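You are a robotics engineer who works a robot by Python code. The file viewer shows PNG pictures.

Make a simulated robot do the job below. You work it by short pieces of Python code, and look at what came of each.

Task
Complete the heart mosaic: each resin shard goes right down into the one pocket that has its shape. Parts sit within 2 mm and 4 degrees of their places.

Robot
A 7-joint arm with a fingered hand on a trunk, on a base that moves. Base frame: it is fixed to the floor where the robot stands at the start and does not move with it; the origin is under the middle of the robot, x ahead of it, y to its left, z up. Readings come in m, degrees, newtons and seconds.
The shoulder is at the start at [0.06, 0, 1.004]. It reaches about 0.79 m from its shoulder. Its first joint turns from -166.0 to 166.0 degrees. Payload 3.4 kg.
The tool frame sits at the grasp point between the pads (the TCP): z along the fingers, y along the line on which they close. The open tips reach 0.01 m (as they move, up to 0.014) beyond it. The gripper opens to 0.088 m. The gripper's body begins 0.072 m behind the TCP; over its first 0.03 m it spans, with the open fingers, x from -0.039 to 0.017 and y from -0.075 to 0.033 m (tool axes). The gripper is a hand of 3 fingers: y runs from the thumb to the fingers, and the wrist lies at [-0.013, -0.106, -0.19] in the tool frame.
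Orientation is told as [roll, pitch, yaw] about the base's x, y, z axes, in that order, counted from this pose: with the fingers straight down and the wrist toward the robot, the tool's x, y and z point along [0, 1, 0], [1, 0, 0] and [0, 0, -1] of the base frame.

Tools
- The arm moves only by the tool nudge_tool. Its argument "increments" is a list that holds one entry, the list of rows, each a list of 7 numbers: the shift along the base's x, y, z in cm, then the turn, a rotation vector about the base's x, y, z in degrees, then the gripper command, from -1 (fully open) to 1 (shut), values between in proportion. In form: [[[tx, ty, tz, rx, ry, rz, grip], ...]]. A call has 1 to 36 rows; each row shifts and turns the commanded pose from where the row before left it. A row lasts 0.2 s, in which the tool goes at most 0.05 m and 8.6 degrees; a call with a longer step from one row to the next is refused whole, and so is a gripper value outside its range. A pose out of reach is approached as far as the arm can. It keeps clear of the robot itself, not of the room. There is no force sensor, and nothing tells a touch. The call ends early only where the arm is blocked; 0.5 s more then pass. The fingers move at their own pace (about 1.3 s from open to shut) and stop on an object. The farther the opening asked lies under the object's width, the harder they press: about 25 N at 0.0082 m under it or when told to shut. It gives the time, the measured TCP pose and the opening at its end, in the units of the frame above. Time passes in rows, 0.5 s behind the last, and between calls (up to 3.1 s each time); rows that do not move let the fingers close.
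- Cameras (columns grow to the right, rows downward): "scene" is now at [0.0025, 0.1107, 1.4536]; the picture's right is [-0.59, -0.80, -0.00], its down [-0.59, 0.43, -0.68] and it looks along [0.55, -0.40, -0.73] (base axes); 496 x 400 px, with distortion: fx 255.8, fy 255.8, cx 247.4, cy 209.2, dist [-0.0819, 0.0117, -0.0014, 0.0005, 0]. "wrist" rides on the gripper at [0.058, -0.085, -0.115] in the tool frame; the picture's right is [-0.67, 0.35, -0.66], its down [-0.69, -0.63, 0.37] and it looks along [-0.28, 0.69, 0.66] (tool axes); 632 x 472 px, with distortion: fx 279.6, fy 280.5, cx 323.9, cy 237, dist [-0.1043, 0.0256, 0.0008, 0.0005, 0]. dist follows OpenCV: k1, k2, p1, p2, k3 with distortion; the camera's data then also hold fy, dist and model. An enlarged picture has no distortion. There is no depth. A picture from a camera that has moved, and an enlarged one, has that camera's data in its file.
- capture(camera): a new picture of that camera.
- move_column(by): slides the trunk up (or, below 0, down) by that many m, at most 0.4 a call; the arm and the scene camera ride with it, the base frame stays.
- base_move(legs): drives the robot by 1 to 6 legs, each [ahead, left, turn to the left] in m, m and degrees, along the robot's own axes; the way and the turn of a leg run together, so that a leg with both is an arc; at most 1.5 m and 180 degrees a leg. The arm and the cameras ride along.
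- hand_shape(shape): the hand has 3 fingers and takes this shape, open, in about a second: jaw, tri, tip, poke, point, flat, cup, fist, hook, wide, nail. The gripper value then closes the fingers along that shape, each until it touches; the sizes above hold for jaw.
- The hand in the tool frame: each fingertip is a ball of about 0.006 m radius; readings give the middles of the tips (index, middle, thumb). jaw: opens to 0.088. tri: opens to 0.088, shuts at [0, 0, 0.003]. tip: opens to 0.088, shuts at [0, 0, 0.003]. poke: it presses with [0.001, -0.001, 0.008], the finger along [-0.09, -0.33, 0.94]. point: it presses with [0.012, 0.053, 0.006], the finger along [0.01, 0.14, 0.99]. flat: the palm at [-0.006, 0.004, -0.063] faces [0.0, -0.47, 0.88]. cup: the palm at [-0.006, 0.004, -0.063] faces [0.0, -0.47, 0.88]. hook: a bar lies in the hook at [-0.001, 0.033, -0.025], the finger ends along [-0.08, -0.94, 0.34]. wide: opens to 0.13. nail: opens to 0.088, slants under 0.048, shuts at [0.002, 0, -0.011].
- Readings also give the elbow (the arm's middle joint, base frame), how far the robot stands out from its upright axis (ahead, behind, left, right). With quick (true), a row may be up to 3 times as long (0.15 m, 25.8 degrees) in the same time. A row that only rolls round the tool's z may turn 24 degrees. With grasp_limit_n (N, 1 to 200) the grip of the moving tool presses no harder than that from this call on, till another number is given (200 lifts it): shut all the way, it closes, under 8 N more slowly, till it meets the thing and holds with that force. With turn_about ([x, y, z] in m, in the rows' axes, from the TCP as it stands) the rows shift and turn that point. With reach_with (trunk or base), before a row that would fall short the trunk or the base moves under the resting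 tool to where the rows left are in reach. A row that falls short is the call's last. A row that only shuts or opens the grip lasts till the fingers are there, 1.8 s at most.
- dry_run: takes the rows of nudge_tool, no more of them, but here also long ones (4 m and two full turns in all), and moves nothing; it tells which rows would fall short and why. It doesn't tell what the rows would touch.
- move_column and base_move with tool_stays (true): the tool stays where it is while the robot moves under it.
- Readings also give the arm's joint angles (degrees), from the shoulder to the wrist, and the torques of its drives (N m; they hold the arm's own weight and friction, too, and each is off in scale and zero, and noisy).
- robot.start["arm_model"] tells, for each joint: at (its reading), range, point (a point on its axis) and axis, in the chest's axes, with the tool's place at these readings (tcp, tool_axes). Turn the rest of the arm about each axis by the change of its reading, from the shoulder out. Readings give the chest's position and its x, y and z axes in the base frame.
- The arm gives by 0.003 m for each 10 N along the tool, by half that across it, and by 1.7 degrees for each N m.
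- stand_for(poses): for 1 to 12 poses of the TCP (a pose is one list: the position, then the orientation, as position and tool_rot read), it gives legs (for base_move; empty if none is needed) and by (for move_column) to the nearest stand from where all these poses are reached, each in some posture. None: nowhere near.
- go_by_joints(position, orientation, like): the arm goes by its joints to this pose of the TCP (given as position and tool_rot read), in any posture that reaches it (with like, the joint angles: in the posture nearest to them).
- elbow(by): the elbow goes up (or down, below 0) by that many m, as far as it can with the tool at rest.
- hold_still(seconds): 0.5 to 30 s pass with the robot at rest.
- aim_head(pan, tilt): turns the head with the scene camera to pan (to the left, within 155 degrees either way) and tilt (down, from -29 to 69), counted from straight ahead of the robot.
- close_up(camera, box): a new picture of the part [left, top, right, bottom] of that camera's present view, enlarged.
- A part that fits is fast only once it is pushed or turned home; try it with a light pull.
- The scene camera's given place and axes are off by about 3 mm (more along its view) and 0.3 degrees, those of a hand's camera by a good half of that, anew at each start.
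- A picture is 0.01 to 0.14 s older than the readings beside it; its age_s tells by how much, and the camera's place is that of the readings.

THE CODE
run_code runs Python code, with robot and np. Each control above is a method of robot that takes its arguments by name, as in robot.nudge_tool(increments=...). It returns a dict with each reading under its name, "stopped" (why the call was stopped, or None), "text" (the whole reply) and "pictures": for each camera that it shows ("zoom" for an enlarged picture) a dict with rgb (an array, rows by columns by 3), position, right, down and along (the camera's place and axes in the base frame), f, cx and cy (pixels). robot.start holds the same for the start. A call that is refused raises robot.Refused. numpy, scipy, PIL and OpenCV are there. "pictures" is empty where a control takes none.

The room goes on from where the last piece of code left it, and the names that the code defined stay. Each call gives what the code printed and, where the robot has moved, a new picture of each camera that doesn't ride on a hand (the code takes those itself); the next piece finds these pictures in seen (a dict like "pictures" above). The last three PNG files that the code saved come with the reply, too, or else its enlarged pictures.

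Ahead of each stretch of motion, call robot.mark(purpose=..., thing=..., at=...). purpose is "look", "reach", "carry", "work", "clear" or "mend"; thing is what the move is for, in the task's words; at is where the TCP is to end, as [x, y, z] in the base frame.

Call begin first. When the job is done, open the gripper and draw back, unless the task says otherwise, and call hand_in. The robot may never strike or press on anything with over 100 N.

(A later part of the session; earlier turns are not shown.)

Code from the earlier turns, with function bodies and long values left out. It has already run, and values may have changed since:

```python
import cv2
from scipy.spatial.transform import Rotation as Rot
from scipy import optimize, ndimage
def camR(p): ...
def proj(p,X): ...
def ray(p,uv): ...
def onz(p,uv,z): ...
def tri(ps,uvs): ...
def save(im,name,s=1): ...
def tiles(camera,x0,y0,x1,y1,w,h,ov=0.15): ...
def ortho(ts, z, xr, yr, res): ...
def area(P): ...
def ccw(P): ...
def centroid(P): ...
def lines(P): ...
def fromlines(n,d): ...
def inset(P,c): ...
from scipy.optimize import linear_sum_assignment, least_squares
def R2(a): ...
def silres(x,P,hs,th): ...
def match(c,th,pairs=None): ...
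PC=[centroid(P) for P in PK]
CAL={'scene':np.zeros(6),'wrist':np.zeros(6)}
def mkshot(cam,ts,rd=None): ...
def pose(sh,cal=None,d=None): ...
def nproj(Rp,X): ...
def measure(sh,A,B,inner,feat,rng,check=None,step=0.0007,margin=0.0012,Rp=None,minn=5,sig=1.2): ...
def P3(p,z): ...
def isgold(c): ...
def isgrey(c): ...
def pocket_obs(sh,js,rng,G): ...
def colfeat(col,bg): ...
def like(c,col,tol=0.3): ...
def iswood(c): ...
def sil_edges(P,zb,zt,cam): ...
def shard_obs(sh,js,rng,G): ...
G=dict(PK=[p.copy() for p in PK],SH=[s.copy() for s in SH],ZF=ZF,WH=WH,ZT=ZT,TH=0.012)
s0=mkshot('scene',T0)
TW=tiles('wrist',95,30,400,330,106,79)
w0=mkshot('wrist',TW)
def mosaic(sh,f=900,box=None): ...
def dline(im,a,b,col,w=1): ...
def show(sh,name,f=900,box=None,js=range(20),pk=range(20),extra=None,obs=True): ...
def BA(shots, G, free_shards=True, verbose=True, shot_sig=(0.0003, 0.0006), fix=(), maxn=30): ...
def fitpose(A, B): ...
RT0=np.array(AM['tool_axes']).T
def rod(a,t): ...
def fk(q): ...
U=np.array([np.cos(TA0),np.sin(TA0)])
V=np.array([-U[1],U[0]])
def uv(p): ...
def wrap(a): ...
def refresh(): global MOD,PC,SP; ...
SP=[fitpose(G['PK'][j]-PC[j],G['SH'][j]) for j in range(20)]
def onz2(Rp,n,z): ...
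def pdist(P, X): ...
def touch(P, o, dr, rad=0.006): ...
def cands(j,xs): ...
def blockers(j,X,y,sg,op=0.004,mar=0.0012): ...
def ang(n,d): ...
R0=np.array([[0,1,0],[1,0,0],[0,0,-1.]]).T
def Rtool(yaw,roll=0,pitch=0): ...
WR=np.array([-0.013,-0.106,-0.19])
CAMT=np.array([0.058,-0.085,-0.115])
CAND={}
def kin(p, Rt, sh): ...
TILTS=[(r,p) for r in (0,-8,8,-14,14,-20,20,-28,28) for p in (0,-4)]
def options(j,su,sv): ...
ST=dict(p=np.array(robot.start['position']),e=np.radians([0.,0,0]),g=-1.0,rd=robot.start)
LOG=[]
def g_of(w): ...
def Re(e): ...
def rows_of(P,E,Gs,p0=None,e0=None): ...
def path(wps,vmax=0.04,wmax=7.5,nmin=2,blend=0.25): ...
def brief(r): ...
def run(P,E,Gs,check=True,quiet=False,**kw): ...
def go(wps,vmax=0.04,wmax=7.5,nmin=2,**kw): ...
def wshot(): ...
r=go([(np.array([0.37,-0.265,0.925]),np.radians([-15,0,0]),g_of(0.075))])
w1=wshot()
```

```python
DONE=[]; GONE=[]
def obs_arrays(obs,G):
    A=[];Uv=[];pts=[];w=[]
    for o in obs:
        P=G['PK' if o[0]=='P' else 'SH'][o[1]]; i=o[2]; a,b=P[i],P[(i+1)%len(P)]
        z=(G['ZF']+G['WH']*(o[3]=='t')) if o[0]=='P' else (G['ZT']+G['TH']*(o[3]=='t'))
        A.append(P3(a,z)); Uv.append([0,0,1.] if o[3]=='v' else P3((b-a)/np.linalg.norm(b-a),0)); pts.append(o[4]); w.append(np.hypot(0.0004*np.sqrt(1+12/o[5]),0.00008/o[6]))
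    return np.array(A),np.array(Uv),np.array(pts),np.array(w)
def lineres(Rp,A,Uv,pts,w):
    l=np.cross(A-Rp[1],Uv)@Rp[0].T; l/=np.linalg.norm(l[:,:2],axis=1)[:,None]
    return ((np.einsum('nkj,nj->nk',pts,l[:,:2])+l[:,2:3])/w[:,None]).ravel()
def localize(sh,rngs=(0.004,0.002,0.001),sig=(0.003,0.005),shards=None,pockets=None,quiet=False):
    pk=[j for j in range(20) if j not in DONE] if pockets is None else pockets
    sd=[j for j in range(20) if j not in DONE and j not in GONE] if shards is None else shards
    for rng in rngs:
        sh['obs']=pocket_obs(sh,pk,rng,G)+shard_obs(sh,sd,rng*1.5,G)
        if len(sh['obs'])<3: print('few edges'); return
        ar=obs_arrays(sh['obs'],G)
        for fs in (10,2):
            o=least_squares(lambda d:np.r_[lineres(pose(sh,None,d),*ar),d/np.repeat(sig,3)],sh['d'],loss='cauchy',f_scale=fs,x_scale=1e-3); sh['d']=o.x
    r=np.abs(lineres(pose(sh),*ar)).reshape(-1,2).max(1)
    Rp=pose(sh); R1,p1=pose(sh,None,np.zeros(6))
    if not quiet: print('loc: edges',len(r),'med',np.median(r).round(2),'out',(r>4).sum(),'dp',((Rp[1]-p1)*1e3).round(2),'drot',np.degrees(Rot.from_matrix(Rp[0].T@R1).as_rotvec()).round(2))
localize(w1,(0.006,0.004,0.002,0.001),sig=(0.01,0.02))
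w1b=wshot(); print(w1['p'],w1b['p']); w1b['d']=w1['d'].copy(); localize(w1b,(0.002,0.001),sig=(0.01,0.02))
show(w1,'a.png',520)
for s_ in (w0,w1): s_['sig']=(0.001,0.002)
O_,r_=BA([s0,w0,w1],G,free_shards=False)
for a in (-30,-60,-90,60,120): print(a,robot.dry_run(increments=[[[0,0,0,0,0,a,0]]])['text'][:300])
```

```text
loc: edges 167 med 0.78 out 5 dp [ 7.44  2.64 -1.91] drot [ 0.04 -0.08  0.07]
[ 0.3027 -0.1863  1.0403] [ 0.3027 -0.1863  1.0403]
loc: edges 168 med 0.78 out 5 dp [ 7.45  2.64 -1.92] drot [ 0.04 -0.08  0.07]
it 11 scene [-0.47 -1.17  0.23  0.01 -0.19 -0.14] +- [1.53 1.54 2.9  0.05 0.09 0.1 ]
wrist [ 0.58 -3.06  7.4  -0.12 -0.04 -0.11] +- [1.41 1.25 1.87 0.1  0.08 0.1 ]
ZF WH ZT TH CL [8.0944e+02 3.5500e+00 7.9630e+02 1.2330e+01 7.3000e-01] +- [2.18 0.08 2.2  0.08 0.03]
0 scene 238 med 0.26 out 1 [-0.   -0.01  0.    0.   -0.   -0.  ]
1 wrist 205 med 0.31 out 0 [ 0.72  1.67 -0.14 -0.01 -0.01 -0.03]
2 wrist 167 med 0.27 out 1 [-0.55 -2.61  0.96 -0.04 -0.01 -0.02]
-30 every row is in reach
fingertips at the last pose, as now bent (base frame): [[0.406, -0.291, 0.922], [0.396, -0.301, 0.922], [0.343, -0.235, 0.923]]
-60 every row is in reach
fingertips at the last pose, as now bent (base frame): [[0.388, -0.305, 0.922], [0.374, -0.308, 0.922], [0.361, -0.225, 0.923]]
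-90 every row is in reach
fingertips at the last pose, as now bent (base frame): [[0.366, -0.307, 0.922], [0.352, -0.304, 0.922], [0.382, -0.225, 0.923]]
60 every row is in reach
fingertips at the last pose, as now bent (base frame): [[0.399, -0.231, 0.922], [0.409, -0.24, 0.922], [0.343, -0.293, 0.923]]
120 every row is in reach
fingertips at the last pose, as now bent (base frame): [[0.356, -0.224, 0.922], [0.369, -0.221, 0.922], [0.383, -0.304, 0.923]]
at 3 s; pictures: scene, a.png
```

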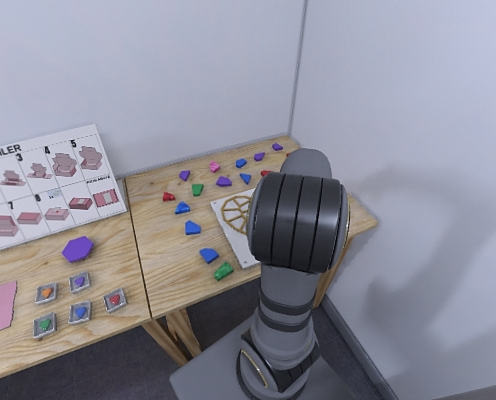

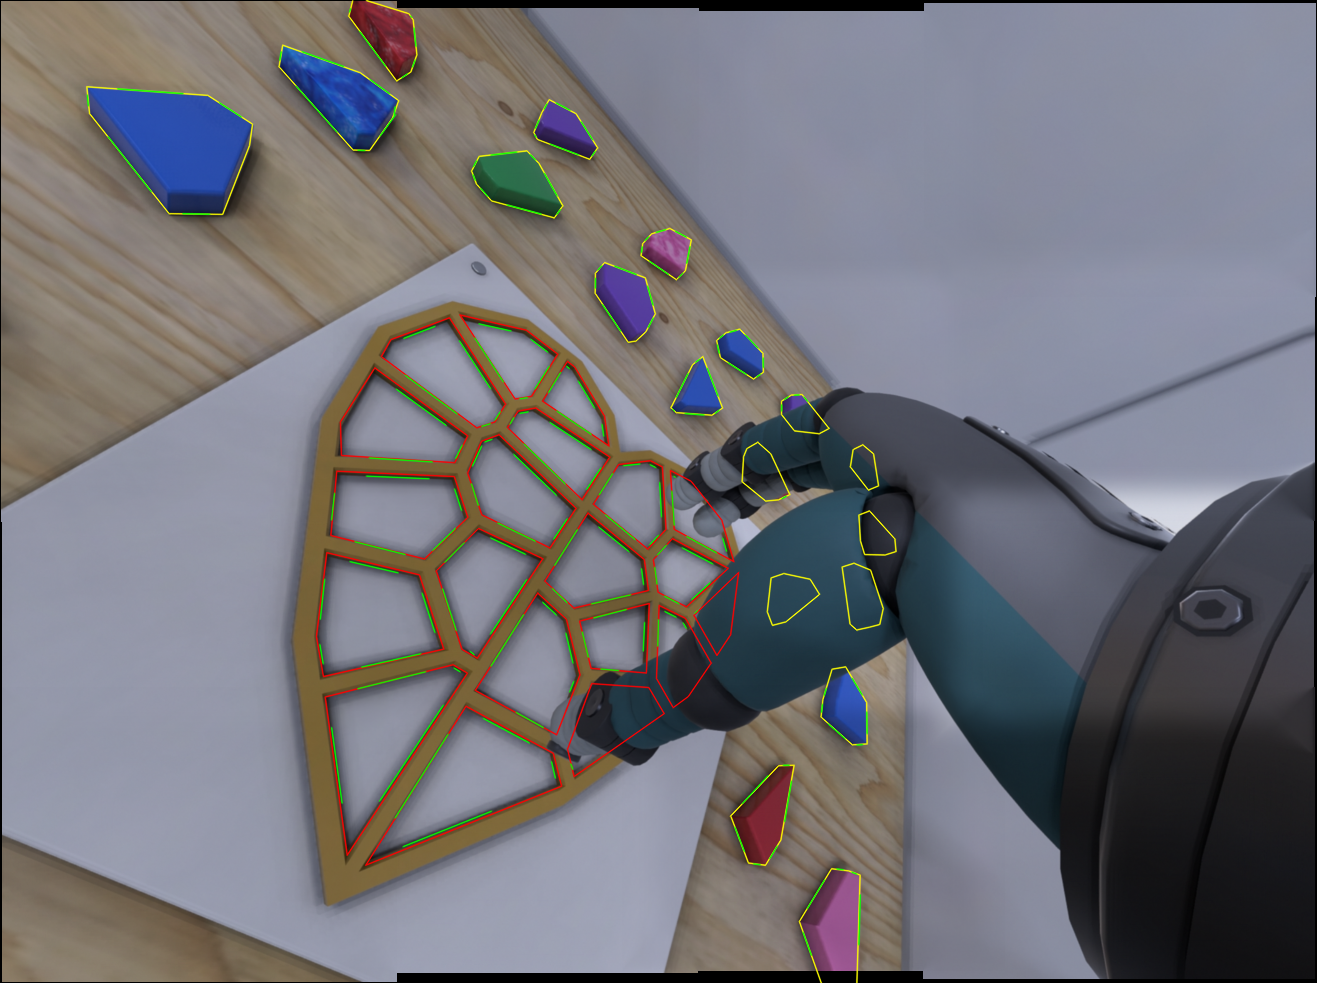

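```python
pw=robot.start['pictures'].get('wrist',TW[0])
Rt0=np.array(robot.start['chest axes']).T@RT0
RCT=camR(TW[0])@Rt0; print(RCT.round(4)); print(((TW[0]['position']-np.array(robot.start['position']))@Rt0).round(4))
def Rread(rd): return Re(np.radians([rd['tool_rot'][2],rd['tool_rot'][0],rd['tool_rot'][1]]))
for s_ in (w0,w1):
    rd=s_['rd'] or robot.start; print((s_['R']@Rread(rd)).round(4),((s_['p']-rd['position'])@Rread(rd)).round(4))
def tipview(name,idx,cal=np.zeros(6),box=None,half=26):
    rd=ST['rd']; tips=np.array(rd['fingertips']); fullp=dict(position=CAMT,right=RCT[0],down=RCT[1],along=RCT[2],f=279.6,fy=280.5,cx=323.9,cy=237.,dist=[-0.1043,0.0256,0.0008,0.0005,0])
    c=proj(fullp,tips[idx].mean(0)); z=robot.close_up(camera='wrist',box=[int(c[0]-half*4/3),int(c[1]-half),int(c[0]+half*4/3),int(c[1]+half)])['pictures']['zoom']
    im=cv2.resize(np.clip((z['rgb']/255.)**0.7*255,0,255).astype(np.uint8),None,fx=1.5,fy=1.5,interpolation=cv2.INTER_CUBIC)
    Rp=(Rot.from_rotvec(cal[3:]).as_matrix()@RCT,CAMT+cal[:3]@RCT)
    for t in tips[idx]:
        d=t-Rp[1]; d/=np.linalg.norm(d); a=np.cross(d,[0,0,1]); a/=np.linalg.norm(a); b=np.cross(d,a); an=np.linspace(0,2*np.pi,41)
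        q=(nproj(Rp,t+0.006*(np.cos(an)[:,None]*a+np.sin(an)[:,None]*b))*z['f']+[z['cx'],z['cy']]+.5)*1.5-.5
        for i in range(0,40,2): dline(im,q[i],q[i+1],(255,255,0))
    save(im,name); return z
tv1=tipview('a.png',[0,1]); tv2=tipview('b.png',[2],half=30); print(tv1['f'],tv2['f'])
```

```text
[[-0.67    0.3476 -0.656 ]
 [-0.6851 -0.6299  0.3659]
 [-0.286   0.6946  0.6601]]
[ 0.0577 -0.0847 -0.1164]
[[-0.6704  0.3481 -0.6553]
 [-0.6848 -0.6303  0.3657]
 [-0.2857  0.694   0.6609]] [ 0.0576 -0.0846 -0.1165]
[[-0.6688  0.3489 -0.6565]
 [-0.6854 -0.6313  0.3628]
 [-0.2879  0.6926  0.6614]] [ 0.0571 -0.0858 -0.1139]
2540.7 2036.8
at 3 s; pictures: a.png, b.png
```

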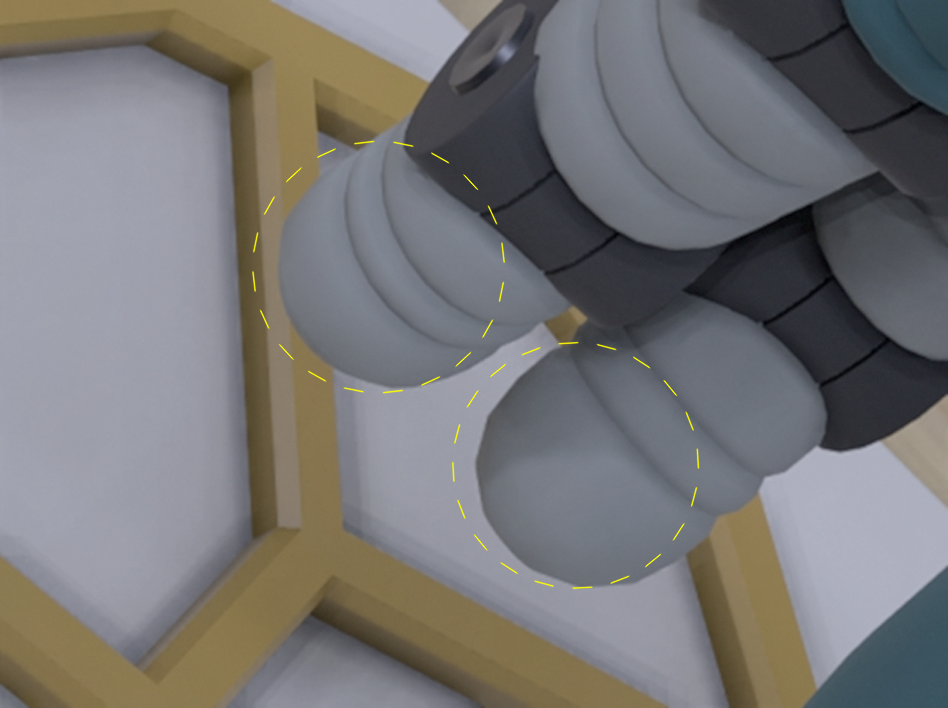

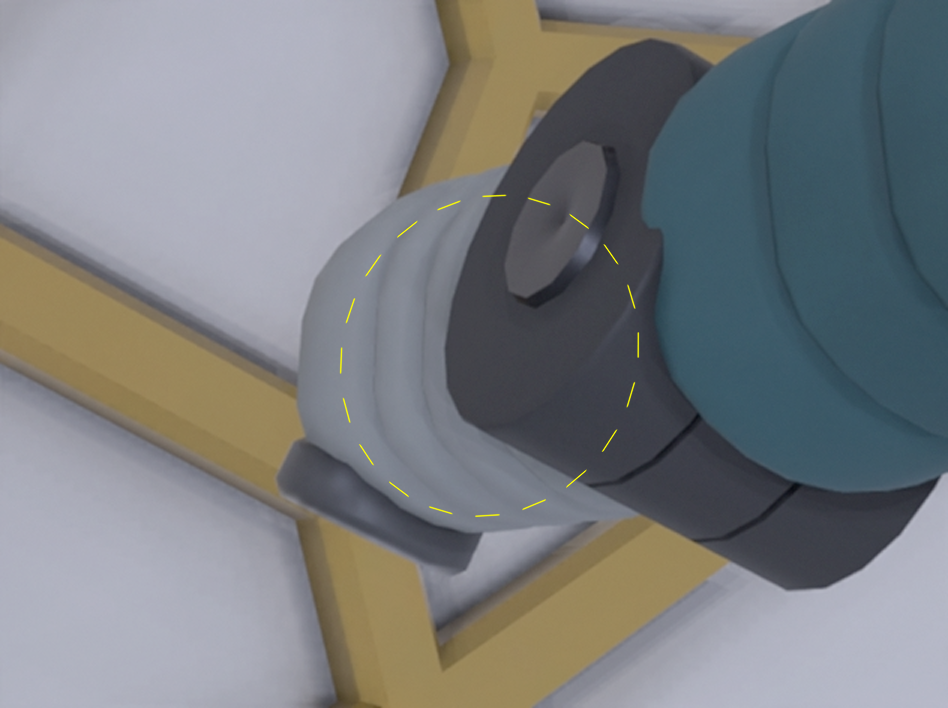

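```python
CAL['wrist']=np.zeros(6)
for s_ in (w0,w1): s_['sig']=(0.0025,0.0025)
s0['sig']=(0.001,0.001)
O_,r_=BA([s0,w0,w1],G,free_shards=False,fix=(6,7,8)); refresh(); SP=[fitpose(G['PK'][j]-PC[j],G['SH'][j]) for j in range(20)]
STN={'A':(0.059,0.012),'B1':(0.155,-0.10),'B2':(0.155,-0.22)}
OPT={k:[options(j,*v) for j in range(20)] for k,v in STN.items()}
def evalorder(order,stn,done=(),det=False):
    placed=set(done); tot=0; out=[]
    for j,s in zip(order,stn):
        b=(200,None)
        for (bt,bf),v in OPT[s][j].items():
            nv=(len(placed.intersection(bt))>0)+(len(placed.intersection(bf))>0); c=v[0]+(0,14,20)[nv]
            if c<b[0]: b=(c,(bt,bf),v,nv)
        tot+=b[0]; placed.add(j); out.append((j,s)+b)
    return out if det else tot
def anneal(todo,seq,done=(),first=None,seed=0,N=25000):
    rs=np.random.RandomState(seed); items=list(rs.permutation([j for j in todo if j!=first]))
    for k in range(len(seq)-1): items.insert(rs.randint(len(items)),-1)
    def dec(it):
        o=[] if first is None else [first]; s=[seq[0]]*len(o); k=0
        for j in it:
            if j<0: k+=1
            else: o.append(int(j)); s.append(seq[k])
        return o,s
    c=evalorder(*dec(items),done); best=(c,list(items))
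    for t in range(N):
        T=12*(1-t/N)**2+0.2; it=list(items); x=it.pop(rs.randint(len(it))); it.insert(rs.randint(len(it)+1),x); c2=evalorder(*dec(it),done)
        if c2<c or rs.rand()<np.exp((c-c2)/T):
            items,c=it,c2
            if c<best[0]: best=(c,list(it))
    return best[0],evalorder(*dec(best[1]),done,True)
def showplan(pl):
    print('total',round(pl[0],1))
    for j,s,c,*rest in pl[1]:
        if rest[0] is None: print(j,s,'none'); continue
        k,v,nv=rest; K=CAND[j]; i=v[1]
        print(j,s,'cost %.1f'%c,k,'viol',nv,'i%d place %d pick %d s%d a%d w%d roll %d pitch %d'%(i,np.degrees(wrap(K['al'][i])),np.degrees(wrap(K['al'][i]+SP[j][2])),K['s'][i]*1e3,K['a'][i],K['w'][i]*1e3,v[2],v[3]))
for seq in (('A','B1','B2'),('A','B2','B1')):
    pl=min((anneal(range(20),seq,first=4,seed=s) for s in range(4)),key=lambda p:p[0]); showplan(pl)
```

```text
it 10 scene [ 0.34 -0.35 -7.25  0.01 -0.16 -0.11] +- [1.7  1.64 2.99 0.07 0.11 0.11]
wrist [ 0.   -0.    0.   -0.13 -0.02 -0.08] +- [0.   0.   0.   0.11 0.1  0.11]
ZF WH ZT TH CL [8.1010e+02 3.5800e+00 7.9689e+02 1.2410e+01 7.4000e-01] +- [2.16 0.08 2.2  0.09 0.03]
0 scene 238 med 0.25 out 1 [ 0.04 -0.04 -0.29  0.   -0.01 -0.  ]
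1 wrist 205 med 0.32 out 0 [ 1.68  0.52  1.83 -0.04 -0.01 -0.04]
2 wrist 167 med 0.28 out 1 [ 0.29 -4.62  4.65 -0.05 -0.01 -0.02]
total 213.3
4 A cost 3.0 ((8,), ()) viol 0 i9 place 59 pick -44 s2 a7 w55 roll 0 pitch 0
16 A cost 3.9 ((), (14,)) viol 0 i267 place -48 pick -94 s-6 a4 w38 roll 8 pitch 0
1 B1 cost 5.4 ((5,), ()) viol 0 i89 place -18 pick -44 s0 a18 w28 roll 0 pitch 0
14 B1 cost 6.9 ((15,), (11,)) viol 0 i39 place 68 pick 35 s2 a8 w34 roll -14 pitch 0
0 B1 cost 2.1 ((5,), ()) viol 0 i13 place 42 pick 54 s4 a8 w45 roll 0 pitch 0
5 B1 cost 19.5 ((4,), (3,)) viol 1 i235 place -95 pick -81 s-4 a5 w54 roll -8 pitch 0
18 B1 cost 15.1 ((19,), ()) viol 0 i35 place 102 pick -75 s8 a24 w26 roll 0 pitch 0
19 B1 cost 10.9 ((15,), ()) viol 0 i81 place -167 pick -116 s0 a20 w35 roll 0 pitch 0
7 B2 cost 3.7 ((), (6,)) viol 0 i42 place 54 pick 42 s6 a6 w24 roll 0 pitch 0
6 B2 cost 0.3 ((12,), (2,)) viol 0 i7 place 2 pick -17 s2 a1 w37 roll 0 pitch 0
11 B2 cost 5.5 ((8,), ()) viol 0 i134 place 122 pick -74 s-2 a8 w49 roll 8 pitch 0
12 B2 cost 8.8 ((), (13,)) viol 0 i20 place 81 pick -65 s0 a20 w37 roll 0 pitch 0
8 B2 cost 6.7 ((9,), (10,)) viol 0 i181 place -95 pick 19 s2 a9 w55 roll -14 pitch 0
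13 B2 cost 15.5 ((17,), (10,)) viol 0 i63 place 27 pick -92 s-4 a11 w30 roll 28 pitch 0
10 B2 cost 9.4 ((15,), (3,)) viol 0 i156 place -26 pick 47 s2 a16 w51 roll -14 pitch 0
2 B2 cost 7.3 ((3,), ()) viol 0 i184 place -72 pick 17 s-6 a14 w46 roll -8 pitch -4
17 B2 cost 10.5 ((15,), ()) viol 0 i164 place -117 pick -114 s-6 a20 w25 roll 0 pitch 0
15 B2 cost 22.0 ((17,), (14,)) viol 2 i70 place 77 pick 90 s0 a5 w38 roll 0 pitch 0
3 B2 cost 22.8 ((6,), ()) viol 1 i15 place 45 pick -91 s-8 a18 w46 roll 0 pitch 0
9 B2 cost 34.0 ((11,), (4,)) viol 2 i32 place 11 pick 7 s4 a19 w37 roll -20 pitch 0
total 214.5
4 A cost 3.0 ((8,), ()) viol 0 i9 place 59 pick -44 s2 a7 w55 roll 0 pitch 0
16 A cost 3.9 ((), (14,)) viol 0 i267 place -48 pick -94 s-6 a4 w38 roll 8 pitch 0
7 B2 cost 3.7 ((), (6,)) viol 0 i42 place 54 pick 42 s6 a6 w24 roll 0 pitch 0
0 B2 cost 1.8 ((5,), ()) viol 0 i13 place 42 pick 54 s4 a8 w45 roll 0 pitch 0
6 B2 cost 0.3 ((12,), (2,)) viol 0 i7 place 2 pick -17 s2 a1 w37 roll 0 pitch 0
9 B2 cost 28.0 ((11,), (4,)) viol 1 i32 place 11 pick 7 s4 a19 w37 roll -20 pitch 0
12 B2 cost 8.8 ((), (13,)) viol 0 i20 place 81 pick -65 s0 a20 w37 roll 0 pitch 0
18 B2 cost 13.6 ((19,), ()) viol 0 i35 place 102 pick -75 s8 a24 w26 roll 0 pitch 0
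13 B2 cost 15.5 ((17,), (10,)) viol 0 i63 place 27 pick -92 s-4 a11 w30 roll 28 pitch 0
11 B2 cost 5.5 ((8,), ()) viol 0 i134 place 122 pick -74 s-2 a8 w49 roll 8 pitch 0
10 B1 cost 4.1 ((15,), (3,)) viol 0 i183 place -14 pick 59 s6 a4 w49 roll 8 pitch 0
19 B1 cost 10.9 ((15,), ()) viol 0 i81 place -167 pick -116 s0 a20 w35 roll 0 pitch 0
2 B1 cost 6.8 ((3,), ()) viol 0 i184 place -72 pick 17 s-6 a14 w46 roll -14 pitch 0
15 B1 cost 3.9 ((17,), (14,)) viol 0 i70 place 77 pick 90 s0 a5 w38 roll 0 pitch 0
1 B1 cost 5.4 ((5,), ()) viol 0 i89 place -18 pick -44 s0 a18 w28 roll 0 pitch 0
17 B1 cost 19.0 ((), (13,)) viol 1 i30 place 27 pick 29 s-2 a15 w25 roll 0 pitch 0
8 B1 cost 11.2 ((5,), (14,)) viol 0 i110 place 173 pick -70 s6 a9 w35 roll 0 pitch 0
5 B1 cost 19.5 ((4,), (3,)) viol 1 i235 place -95 pick -81 s-4 a5 w54 roll -8 pitch 0
14 B1 cost 26.9 ((15,), (11,)) viol 2 i39 place 68 pick 35 s2 a8 w34 roll -14 pitch 0
3 B1 cost 22.7 ((6,), ()) viol 1 i15 place 45 pick -91 s-8 a18 w46 roll 0 pitch 0
at 3 s; pictures: none, as the robot has not moved
```

```python
s1=mkshot('scene',tiles('scene',150,130,362,292,82,66)); print(s0['p'],s1['p']); localize(s1,(0.002,0.001))
for seq in (('A','B1','B2'),('A','B2','B1')):
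    pls=sorted((anneal(range(20),seq,seed=s,N=30000) for s in range(8)),key=lambda p:p[0]); print([round(p[0]) for p in pls]); showplan(pls[0])
```

```text
[0.0025 0.1107 1.4536] [0.0033 0.1109 1.4538]
loc: edges 128 med 0.3 out 0 dp [-0.11  0.23  0.99] drot [-0.01  0.04 -0.  ]
[193, 193, 193, 195, 199, 199, 199, 199]
total 192.7
16 A cost 3.9 ((), (14,)) viol 0 i267 place -48 pick -94 s-6 a4 w38 roll 8 pitch 0
18 B1 cost 15.1 ((19,), ()) viol 0 i35 place 102 pick -75 s8 a24 w26 roll 0 pitch 0
19 B1 cost 10.9 ((15,), ()) viol 0 i81 place -167 pick -116 s0 a20 w35 roll 0 pitch 0
0 B1 cost 2.1 ((5,), ()) viol 0 i13 place 42 pick 54 s4 a8 w45 roll 0 pitch 0
1 B1 cost 5.4 ((5,), ()) viol 0 i89 place -18 pick -44 s0 a18 w28 roll 0 pitch 0
5 B1 cost 5.5 ((4,), (3,)) viol 0 i235 place -95 pick -81 s-4 a5 w54 roll -8 pitch 0
14 B1 cost 6.9 ((15,), (11,)) viol 0 i39 place 68 pick 35 s2 a8 w34 roll -14 pitch 0
9 B2 cost 14.0 ((11,), (4,)) viol 0 i32 place 11 pick 7 s4 a19 w37 roll -20 pitch 0
7 B2 cost 3.7 ((), (6,)) viol 0 i42 place 54 pick 42 s6 a6 w24 roll 0 pitch 0
4 B2 cost 2.4 ((8,), ()) viol 0 i9 place 59 pick -44 s2 a7 w55 roll 0 pitch 0
6 B2 cost 0.3 ((12,), (2,)) viol 0 i7 place 2 pick -17 s2 a1 w37 roll 0 pitch 0
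11 B2 cost 5.5 ((8,), ()) viol 0 i134 place 122 pick -74 s-2 a8 w49 roll 8 pitch 0
12 B2 cost 8.8 ((), (13,)) viol 0 i20 place 81 pick -65 s0 a20 w37 roll 0 pitch 0
2 B2 cost 7.3 ((3,), ()) viol 0 i184 place -72 pick 17 s-6 a14 w46 roll -8 pitch -4
13 B2 cost 15.5 ((17,), (10,)) viol 0 i63 place 27 pick -92 s-4 a11 w30 roll 28 pitch 0
17 B2 cost 10.5 ((15,), ()) viol 0 i164 place -117 pick -114 s-6 a20 w25 roll 0 pitch 0
8 B2 cost 20.7 ((9,), (10,)) viol 1 i181 place -95 pick 19 s2 a9 w55 roll -14 pitch 0
10 B2 cost 9.4 ((15,), (3,)) viol 0 i156 place -26 pick 47 s2 a16 w51 roll -14 pitch 0
15 B2 cost 22.0 ((17,), (14,)) viol 2 i70 place 77 pick 90 s0 a5 w38 roll 0 pitch 0
3 B2 cost 22.8 ((6,), ()) viol 1 i15 place 45 pick -91 s-8 a18 w46 roll 0 pitch 0
[186, 187, 187, 187, 187, 187, 187, 188]
total 185.7
1 A cost 6.1 ((5,), ()) viol 0 i89 place -18 pick -44 s0 a18 w28 roll 8 pitch 0
16 A cost 3.9 ((), (14,)) viol 0 i267 place -48 pick -94 s-6 a4 w38 roll 8 pitch 0
0 A cost 2.6 ((5,), ()) viol 0 i13 place 42 pick 54 s4 a8 w45 roll 0 pitch 0
5 A cost 3.3 ((4,), (3,)) viol 0 i231 place -99 pick -84 s-4 a4 w54 roll -8 pitch 0
7 B2 cost 3.7 ((), (6,)) viol 0 i42 place 54 pick 42 s6 a6 w24 roll 0 pitch 0
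18 B2 cost 13.6 ((19,), ()) viol 0 i35 place 102 pick -75 s8 a24 w26 roll 0 pitch 0
9 B2 cost 14.0 ((11,), (4,)) viol 0 i32 place 11 pick 7 s4 a19 w37 roll -20 pitch 0
6 B2 cost 0.3 ((12,), (2,)) viol 0 i7 place 2 pick -17 s2 a1 w37 roll 0 pitch 0
12 B2 cost 8.8 ((), (13,)) viol 0 i20 place 81 pick -65 s0 a20 w37 roll 0 pitch 0
13 B2 cost 15.5 ((17,), (10,)) viol 0 i63 place 27 pick -92 s-4 a11 w30 roll 28 pitch 0
4 B2 cost 2.4 ((8,), ()) viol 0 i9 place 59 pick -44 s2 a7 w55 roll 0 pitch 0
14 B1 cost 6.9 ((15,), (11,)) viol 0 i39 place 68 pick 35 s2 a8 w34 roll -14 pitch 0
2 B1 cost 6.8 ((3,), ()) viol 0 i184 place -72 pick 17 s-6 a14 w46 roll -14 pitch 0
11 B1 cost 7.3 ((8,), ()) viol 0 i134 place 122 pick -74 s-2 a8 w49 roll 8 pitch 0
8 B1 cost 20.0 ((9,), (10,)) viol 1 i181 place -95 pick 19 s2 a9 w55 roll -14 pitch 0
10 B1 cost 4.1 ((15,), (3,)) viol 0 i183 place -14 pick 59 s6 a4 w49 roll 8 pitch 0
19 B1 cost 10.9 ((15,), ()) viol 0 i81 place -167 pick -116 s0 a20 w35 roll 0 pitch 0
17 B1 cost 8.9 ((15,), ()) viol 0 i164 place -117 pick -114 s-6 a20 w25 roll 0 pitch 0
3 B1 cost 22.7 ((6,), ()) viol 1 i15 place 45 pick -91 s-8 a18 w46 roll 0 pitch 0
15 B1 cost 23.9 ((17,), (14,)) viol 2 i70 place 77 pick 90 s0 a5 w38 roll 0 pitch 0
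at 3 s; pictures: 102_zoom.png, 103_zoom.png, 104_zoom.png
```

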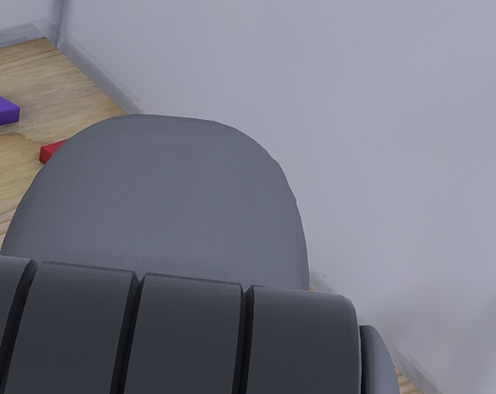

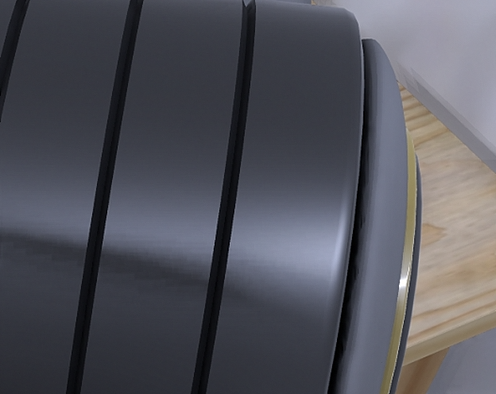

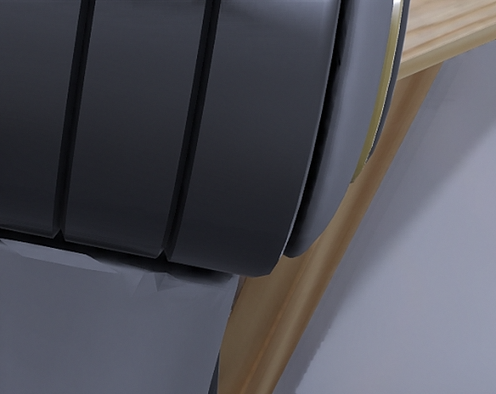

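```python
PLAN={j:(s,)+rest[1][1:] for j,s,c,*rest in pls[0][1]}
print(PLAN)
MOUNT=[w0['R']@Rt0,w1['R']@Rread(w1['rd'])]
def mount():
    M=Rot.from_matrix(np.array(MOUNT)).mean().as_matrix(); c=CAL['wrist']
    return Rot.from_rotvec(c[3:]).as_matrix()@M, CAMT+c[:3]@M
def toolpose(sh):
    Rp=pose(sh); M,t=mount(); R=Rp[0].T@M; return Rp[1]-R@t,R
def eul(R,near=None):
    y,p,r=Rot.from_matrix(R@R0.T).as_euler('ZYX'); near=ST['e'][0] if near is None else near
    return np.array([near+wrap(y-near),r,p])
OFF=dict(p=np.zeros(3),R=np.eye(3))   # seen pose minus commanded pose
def setoff(sh):
    p,R=toolpose(sh); OFF['p']=p-ST['p']; OFF['R']=R@Re(ST['e']).T
    print('tool seen',p.round(4),np.degrees(eul(R)).round(2),'off mm',(OFF['p']*1e3).round(2),'deg',np.degrees(Rot.from_matrix(OFF['R']).as_rotvec()).round(2))
    return p,R
def cmd(p,R,near=None): return np.asarray(p)-OFF['p'],eul(OFF['R'].T@R,near)
TIPS=[]  # (width, tips) in free air
def tips_at(w):
    z=np.interp(w,[0,0.02,0.04,0.06,0.074,0.088],[0.003,0.005,0.006,0.0055,0.0044,0.003]); zt=np.interp(w,[0,0.02,0.04,0.06,0.074,0.088],[0.003,0.0035,0.004,0.0035,0.0025,0.0011])
    return np.array([[0.0053,w/2+0.0052,z],[-0.009,w/2+0.0055,z],[-0.0003,-w/2-0.0048,zt]])
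def grasp_pose(j,i,roll,pitch,h=0.0092):
    K=CAND[j]; al=K['al'][i]+SP[j][2]; R=Rtool(al,np.radians(roll),np.radians(pitch)); T=tips_at(K['w'][i])@R.T
    c=R2(SP[j][2])@K['c'][i]+SP[j][:2]; mid=(T[2]+(9*T[0]+5*T[1])/14)/2
    hz=T[:,2]-np.array([0,0,0.001]); z=G['ZT']+max(h-(hz.max()+hz.min())/2,0.007-hz.min())
    return np.array([*(c-mid[:2]),z]),R,K['w'][i]
def look(quiet=False,**kw):
    sh=wshot(); MOUNT.append(sh['R']@Rread(ST['rd']))
    # first guess: commanded pose plus the last offset
    M,t=mount(); R=OFF['R']@Re(ST['e']); p=ST['p']+OFF['p']; Rc=M@R.T; pc=p+R@t
    sh['d']=np.r_[sh['R']@(pc-sh['p']),Rot.from_matrix(Rc@sh['R'].T).as_rotvec()]-CAL['wrist']
    localize(sh,sig=(0.008,0.006),quiet=quiet,**kw); sh['sig']=(0.0025,0.0025); sh['cmd']=(ST['p'].copy(),ST['e'].copy()); return sh
setoff(w1)
j=0; _,i,roll,pitch=PLAN[j]; pg,Rg,wg=grasp_pose(j,i,roll,pitch); print(pg,np.degrees(eul(Rg)),wg)
pc,ec=cmd(pg+[0,0,0.04],Rg)
robot.mark(purpose='reach',thing='blue marbled shard',at=pg.round(4).tolist())
r=go([(pc+[-0.02,-0.015,0.025],ec-[0.05,0,0],g_of(wg+0.014)),(pc,ec,g_of(wg+0.014))])
w2=look(rngs=(0.007,0.004,0.002,0.001)); setoff(w2); show(w2,'a.png',520)
tv1=tipview('b.png',[0,1]); tv2=tipview('c.png',[2],half=30)
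```

```text
{1: ('A', 89, 8, 0), 16: ('A', 267, 8, 0), 0: ('A', 13, 0, 0), 5: ('A', 231, -8, 0), 7: ('B2', 42, 0, 0), 18: ('B2', 35, 0, 0), 9: ('B2', 32, -20, 0), 6: ('B2', 7, 0, 0), 12: ('B2', 20, 0, 0), 13: ('B2', 63, 28, 0), 4: ('B2', 9, 0, 0), 14: ('B1', 39, -14, 0), 2: ('B1', 184, -14, 0), 11: ('B1', 134, 8, 0), 8: ('B1', 181, -14, 0), 10: ('B1', 183, 8, 0), 19: ('B1', 81, 0, 0), 17: ('B1', 164, 0, 0), 3: ('B1', 15, 0, 0), 15: ('B1', 70, 0, 0)}
tool seen [ 0.3765 -0.264   0.924 ] [-14.8    0.07   0.03] off mm [ 6.48  1.04 -1.01] deg [0.07 0.01 0.2 ]
[ 0.62594868 -0.07149662  0.8114518 ] [54.77972378  0.          0.        ] 0.045447509765625005
12 rows; t 5.6 pos [0.62, -0.071, 0.8536] rot [-0.2, 0.0, 54.6] w 0.0600 tips [[0.0052, 0.0357, 0.0025], [-0.0086, 0.036, 0.0031], [-0.0008, -0.0367, 0.0026]] q [5.5, 57.3, -24.8, 56.6, 61.8, 69.3, -96.3] trunk [-0.477, 0.113] stopped None | err mm [0.5 1.5 1.1]
loc: edges 26 med 0.97 out 1 dp [10.98  4.88 -2.87] drot [-0.02  0.02 -0.01]
tool seen [ 0.6301 -0.0671  0.8488] [54.54 -0.13 -0.07] off mm [10.66  5.48 -3.7 ] deg [ 0.06 -0.13 -0.04]
at 6 s; pictures: scene, a.png, b.png, c.png
```

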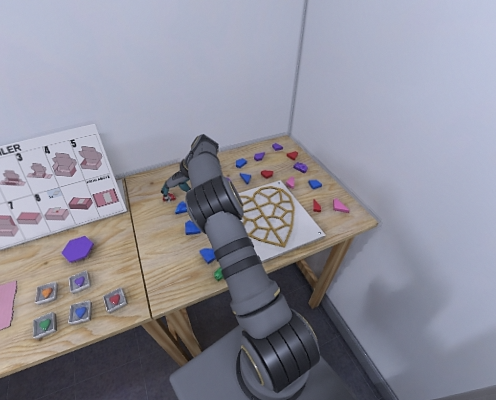

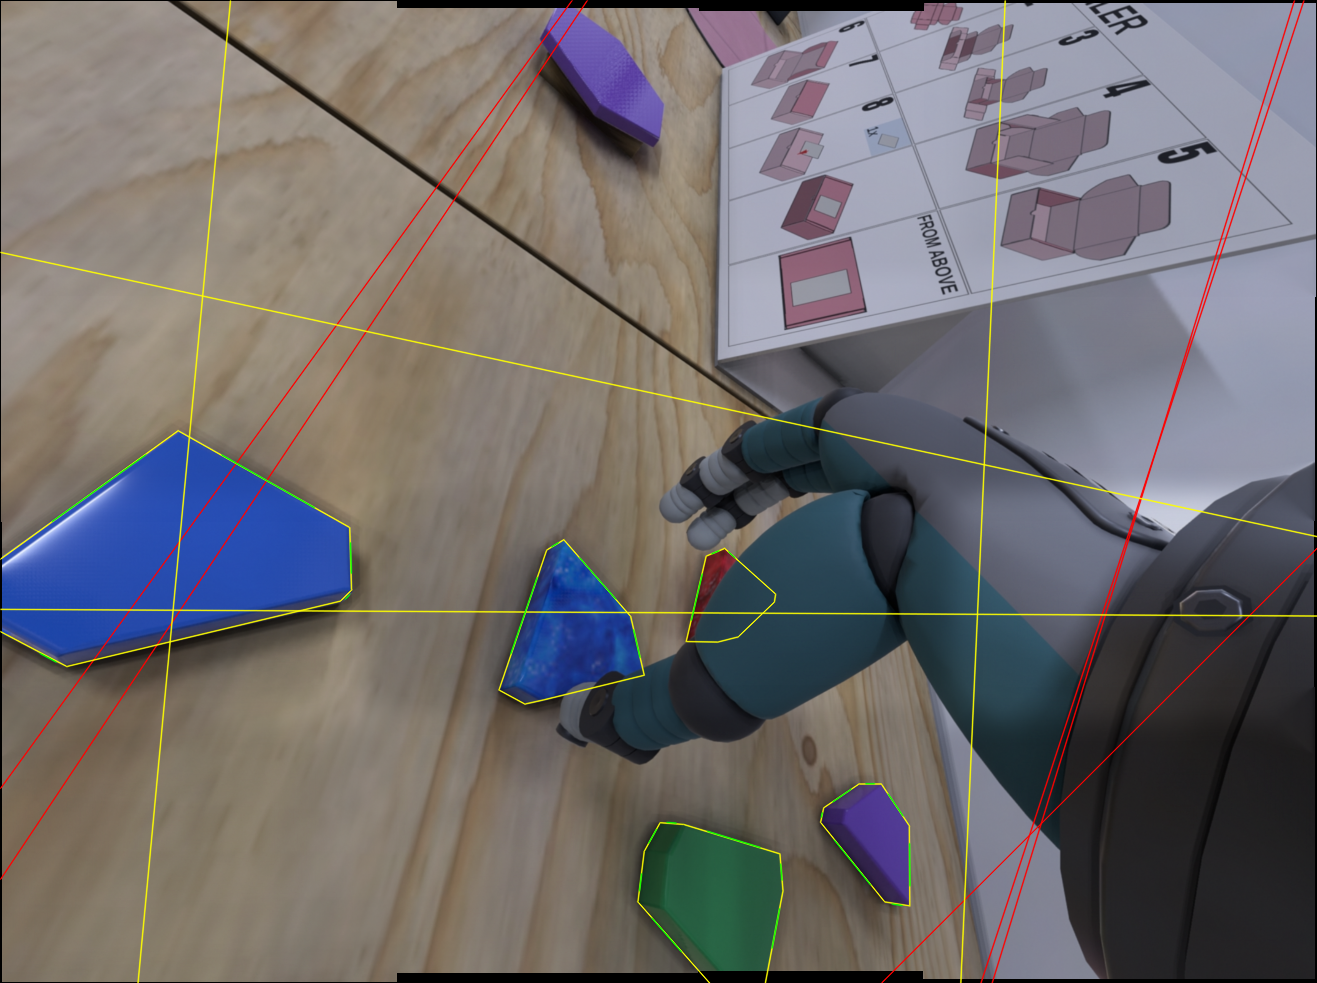

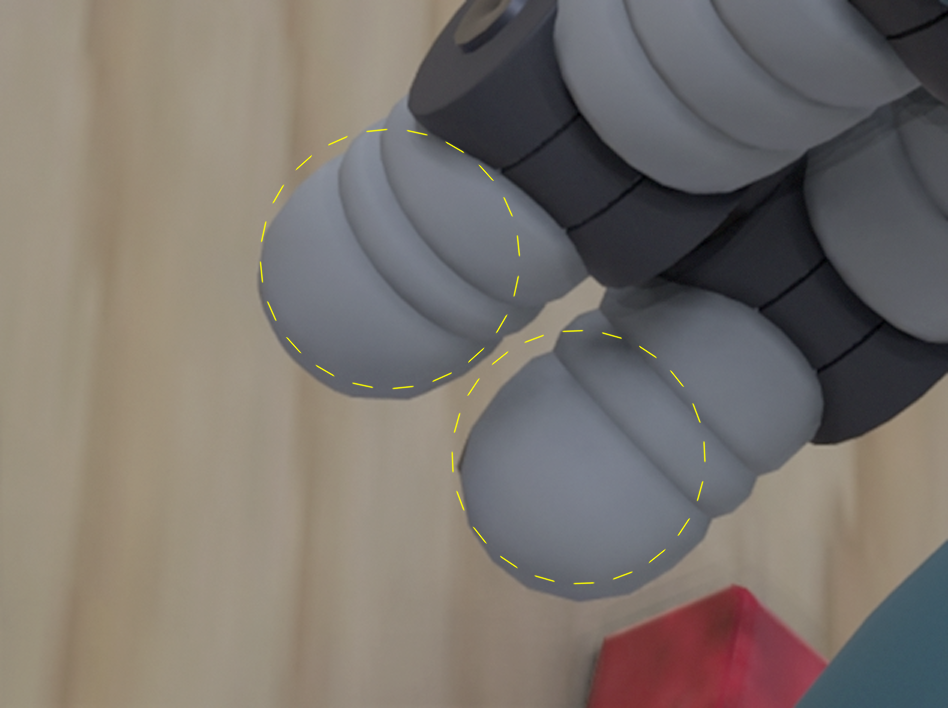

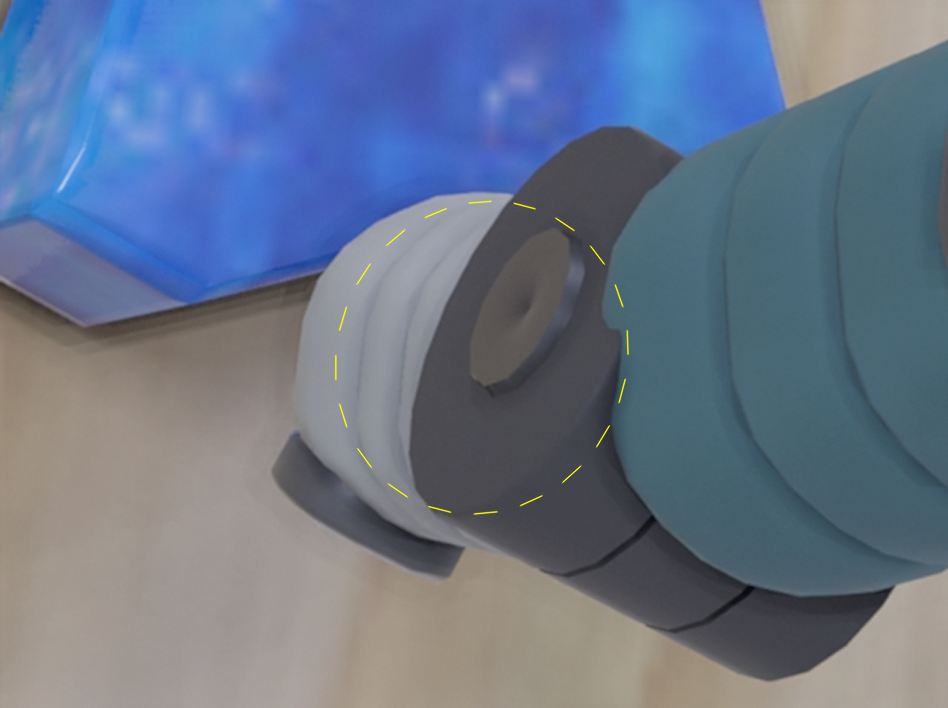

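```python
import inspect
_BA=BA
def BA(shots,G,free_shards=False,verbose=True,fix=(),maxn=25):
    x0=[*CAL['scene'],*CAL['wrist'],G['ZF'],G['WH'],G['ZT'],G['TH'],G.get('CL',0.001)]
    sg=[.003,.003,.005,*[.0052]*3,.0012,.0012,.0015,*[.003]*3,1,.01,1,.01,.01]; mu=[0]*12+x0[12:17]
    for k in fix: sg[k]=1e-6; mu[k]=x0[k]
    ish=len(x0)
    for sh in shots:
        x0+=list(sh['d']); s=sh['sig']; sg+=[s[0]]*3+[s[1]]*3; mu+=[0]*6
    ip=len(x0); cnt=[len(P) for P in G['PK']]; st=np.r_[0,np.cumsum(cnt)]; NE=st[-1]
    pm=np.concatenate([(P+np.roll(P,-1,0))/2 for P in G['PK']]); n=np.concatenate([lines(P)[0] for P in G['PK']]); pa=np.arctan2(n[:,1],n[:,0])
    x0+=[0]*NE+list(pa); mu+=[0]*NE+list(pa); sg+=[1]*NE+[.3]*NE
    iS=len(x0); own=np.repeat(np.arange(20),cnt); prev=np.array([st[own[e]]+(e-st[own[e]]-1)%cnt[own[e]] for e in range(NE)])
    pc=np.array([centroid(P) for P in G['PK']])
    for j in range(20):
        v=list(fitpose(G['PK'][j]-pc[j],G['SH'][j])); x0+=v; mu+=v; sg+=[1,1,1]
    x0=np.array(x0,float);mu=np.array(mu,float);sg=np.array(sg)
    O=[(k,)+o for k,sh in enumerate(shots) for o in sh['obs']]
    k_=np.array([o[0] for o in O]); isS=np.array([o[1]=='S' for o in O]); e_=np.array([st[o[2]]+o[3] for o in O]); ty=np.array([o[4] for o in O])
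    pts=np.array([o[5] for o in O]); nn=np.array([o[6] for o in O]); ds=np.array([o[7] for o in O])
    sig=np.array([0.25/shots[k]['ts'][0]['f'] for k in k_])*np.sqrt(1+12/nn); sig=np.hypot(sig,np.where(isS,0.00015,0.00004)/ds)
    def geo(x):
        a=x[ip+NE:ip+2*NE]; n=np.c_[np.cos(a),np.sin(a)]; d=(n*pm).sum(1)+x[ip:ip+NE]
        q=x[iS:].reshape(20,3)[own]; a2=a+q[:,2]; n2=np.c_[np.cos(a2),np.sin(a2)]; d2=d-(n*pc[own]).sum(1)-x[16]+(n2*q[:,:2]).sum(1)
        return n,d,n2,d2
    def verts(n,d): return np.linalg.solve(np.stack([n[prev],n],1),np.stack([d[prev],d],1)[...,None])[...,0]
    top=ty=='t'; v=ty=='v'
    def fun(x):
        n,d,n2,d2=geo(x); N=np.where(isS[:,None],n2[e_],n[e_]); D=np.where(isS,d2[e_],d[e_])
        z=np.where(isS,x[14]+x[15]*top,x[12]+x[13]*top)
        A=np.c_[N*D[:,None],z]; Uu=np.c_[-N[:,1],N[:,0],0*z]
        A[v,:2]=verts(n2,d2)[e_[v]]; Uu[v]=[0,0,1]
        Rs=[pose(sh,x[0:6] if sh['cam']=='scene' else x[6:12],x[ish+6*k:ish+6*k+6]) for k,sh in enumerate(shots)]
        R=np.array([r[0] for r in Rs])[k_]; p=np.array([r[1] for r in Rs])[k_]
        l=np.einsum('nij,nj->ni',R,np.cross(A-p,Uu)); l/=np.linalg.norm(l[:,:2],axis=1)[:,None]
        return ((np.einsum('nkj,nj->nk',pts,l[:,:2])+l[:,2:3])/sig[:,None]).ravel()
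    x=x0.copy()
    for it in range(maxn):
        r=fun(x); J=np.empty((len(r),len(x)))
        for i in range(len(x)):
            y=x.copy(); y[i]+=1e-7; J[:,i]=(fun(y)-r)/1e-7
        sc=max(2,2.2*np.median(np.abs(r))); rr=np.repeat(np.abs(r.reshape(-1,2)).max(1),2); w=1/(1+(rr/sc)**2)
        H=J.T@(J*w[:,None])+np.diag(1/sg**2); dx=-np.linalg.solve(H,J.T@(w*r)+(x-mu)/sg**2); x+=dx
        if np.abs(dx[:17]).max()<5e-6: break
    sd=np.sqrt(np.diag(np.linalg.inv(H))); r=fun(x).reshape(-1,2)
    CAL['scene']=x[:6].copy(); CAL['wrist']=x[6:12].copy()
    G.update(ZF=x[12],WH=x[13],ZT=x[14],TH=x[15],CL=x[16])
    for k,sh in enumerate(shots): sh['d']=x[ish+6*k:ish+6*k+6].copy()
    n,d,n2,d2=geo(x); V1=verts(n,d); V2=verts(n2,d2)
    G['PK']=[V1[st[j]:st[j+1]] for j in range(20)]; G['SH']=[V2[st[j]:st[j+1]] for j in range(20)]
    global SP
    refresh(); SP=[fitpose(G['PK'][j]-PC[j],G['SH'][j]) for j in range(20)]
    if verbose:
        u=np.r_[[1e3]*3,[57.3]*3]; np.set_printoptions(suppress=True,linewidth=200)
        print('it',it,'scene',(x[:6]*u).round(2),'+-',(sd[:6]*u).round(2)); print('wrist',(x[6:12]*u).round(2),'+-',(sd[6:12]*u).round(2))
        print('ZF WH ZT TH CL',(x[12:17]*1e3).round(2),'+-',(sd[12:17]*1e3).round(2),'size',np.linalg.norm(PC[2]-PC[18]).round(5))
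        for k,sh in enumerate(shots):
            m=k_==k; print(k,sh['cam'],m.sum(),'med',np.median(np.abs(r[m])).round(2),'out',(np.abs(r[m]).max(1)>4).sum(),(sh['d']*u).round(2))
    return O,r
def show(sh,name,f=900,box=None,js=None,pk=None,extra=None,obs=True):
    im,tp=mosaic(sh,f,box); Rp=pose(sh)
    js=[j for j in range(20) if j not in DONE and j not in GONE] if js is None else js
    def ln(A,B,c):
        X=np.array([A,B])
        if ((X-Rp[1])@Rp[0][2]).min()>0.03: dline(im,*tp(nproj(Rp,X)),c)
    for j in (range(20) if pk is None else pk):
        P=G['PK'][j]; z=G['ZF']+G['WH']
        if j in DONE and pk is None: continue
        for i in range(len(P)): ln(P3(P[i-1],z),P3(P[i],z),(255,0,0))
    for j in js:
        for i,k,A,B in sil_edges(G['SH'][j],G['ZT'],G['ZT']+G['TH'],Rp[1]): ln(A,B,(255,255,0))
    for A,B,c in (extra or []): ln(A,B,c)
    if obs:
        for o in sh.get('obs',[]): dline(im,*tp(o[4]),(0,255,0))
    save(im,name)
print('size before',np.linalg.norm(PC[2]-PC[18]))
for s_ in (w0,w1,w2): s_['sig']=(0.001,0.0015)
s1['sig']=(0.001,0.001)
SHOTS=[s0,s1,w0,w1,w2]
O_,r_=BA(SHOTS,G); setoff(w2)
s2=robot.close_up(camera='scene',box=[150,150,210,215])['pictures']['zoom']; save(s2['rgb'],'a.png',2)
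```

```text
size before 0.21003399791600963
it 15 scene [ 4.22  0.58 -0.05  0.01 -0.25 -0.17] +- [1.25 1.26 1.89 0.05 0.09 0.09]
wrist [ 0.67 -0.44  1.28 -0.09 -0.07 -0.15] +- [1.01 0.96 1.2  0.09 0.06 0.09]
ZF WH ZT TH CL [816.04   3.47 803.06  12.14   0.71] +- [1.57 0.06 1.58 0.05 0.02] size 0.20621
0 scene 238 med 0.36 out 8 [ 0.3   0.3   0.26 -0.02  0.   -0.01]
1 scene 128 med 0.32 out 2 [ 0.17 -0.23 -0.26  0.02 -0.01  0.01]
2 wrist 205 med 0.44 out 7 [-0.56  0.38  0.55  0.01 -0.01 -0.03]
3 wrist 167 med 0.42 out 5 [ 0.55 -0.03 -0.27 -0.03 -0.02 -0.01]
4 wrist 26 med 0.42 out 0 [ 0.48 -0.65  0.29  0.    0.02  0.  ]
tool seen [ 0.6195 -0.0712  0.852 ] [54.56 -0.12 -0.08] off mm [ 0.08  1.31 -0.46] deg [ 0.07 -0.13 -0.02]
at 6 s; pictures: a.png
```

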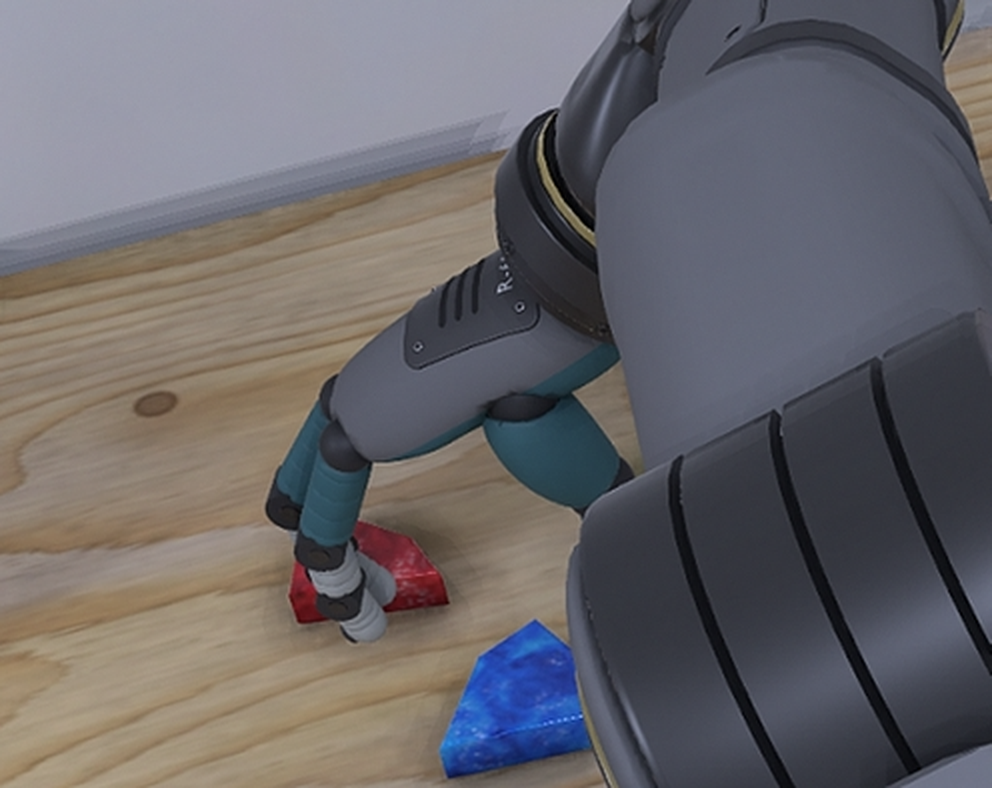

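```python
def sshot(box=(150,130,362,292)):
    sh=mkshot('scene',tiles('scene',*box,82,66)); localize(sh,(0.002,0.001),sig=(0.002,0.002)); sh['sig']=(0.001,0.001); return sh
def circles(Rp,C,rad=0.006,col=(255,255,0)):
    ex=[]
    for t in C:
        d=t-Rp[1]; d/=np.linalg.norm(d); a=np.cross(d,[0,0,1]); a/=np.linalg.norm(a); b=np.cross(d,a); an=np.linspace(0,2*np.pi,25)
        X=t+rad*(np.cos(an)[:,None]*a+np.sin(an)[:,None]*b); ex+=[(X[i],X[i+1],col) for i in range(0,24,2)]
    return ex
def boxat(sh,X,half):
    Rp=pose(sh); c=nproj(Rp,X); h=half/np.linalg.norm(X-Rp[1]); return [c[0]-h*1.25,c[1]-h,c[0]+h*1.25,c[1]+h]
s2=sshot(); SHOTS.append(s2)
p,R=toolpose(w2); T=p+np.array(ST['rd']['fingertips'])@R.T
show(s2,'a.png',12000,boxat(s2,T[0],0.025),extra=circles(pose(s2),T),obs=False)
show(w2,'b.png',2600,boxat(w2,p+[0,0,-0.02],0.04),extra=circles(pose(w2),T),obs=False)
```

```text
loc: edges 187 med 0.26 out 0 dp [-0.19 -0.08 -0.6 ] drot [-0.01 -0.03 -0.01]
at 6 s; pictures: a.png, b.png
```

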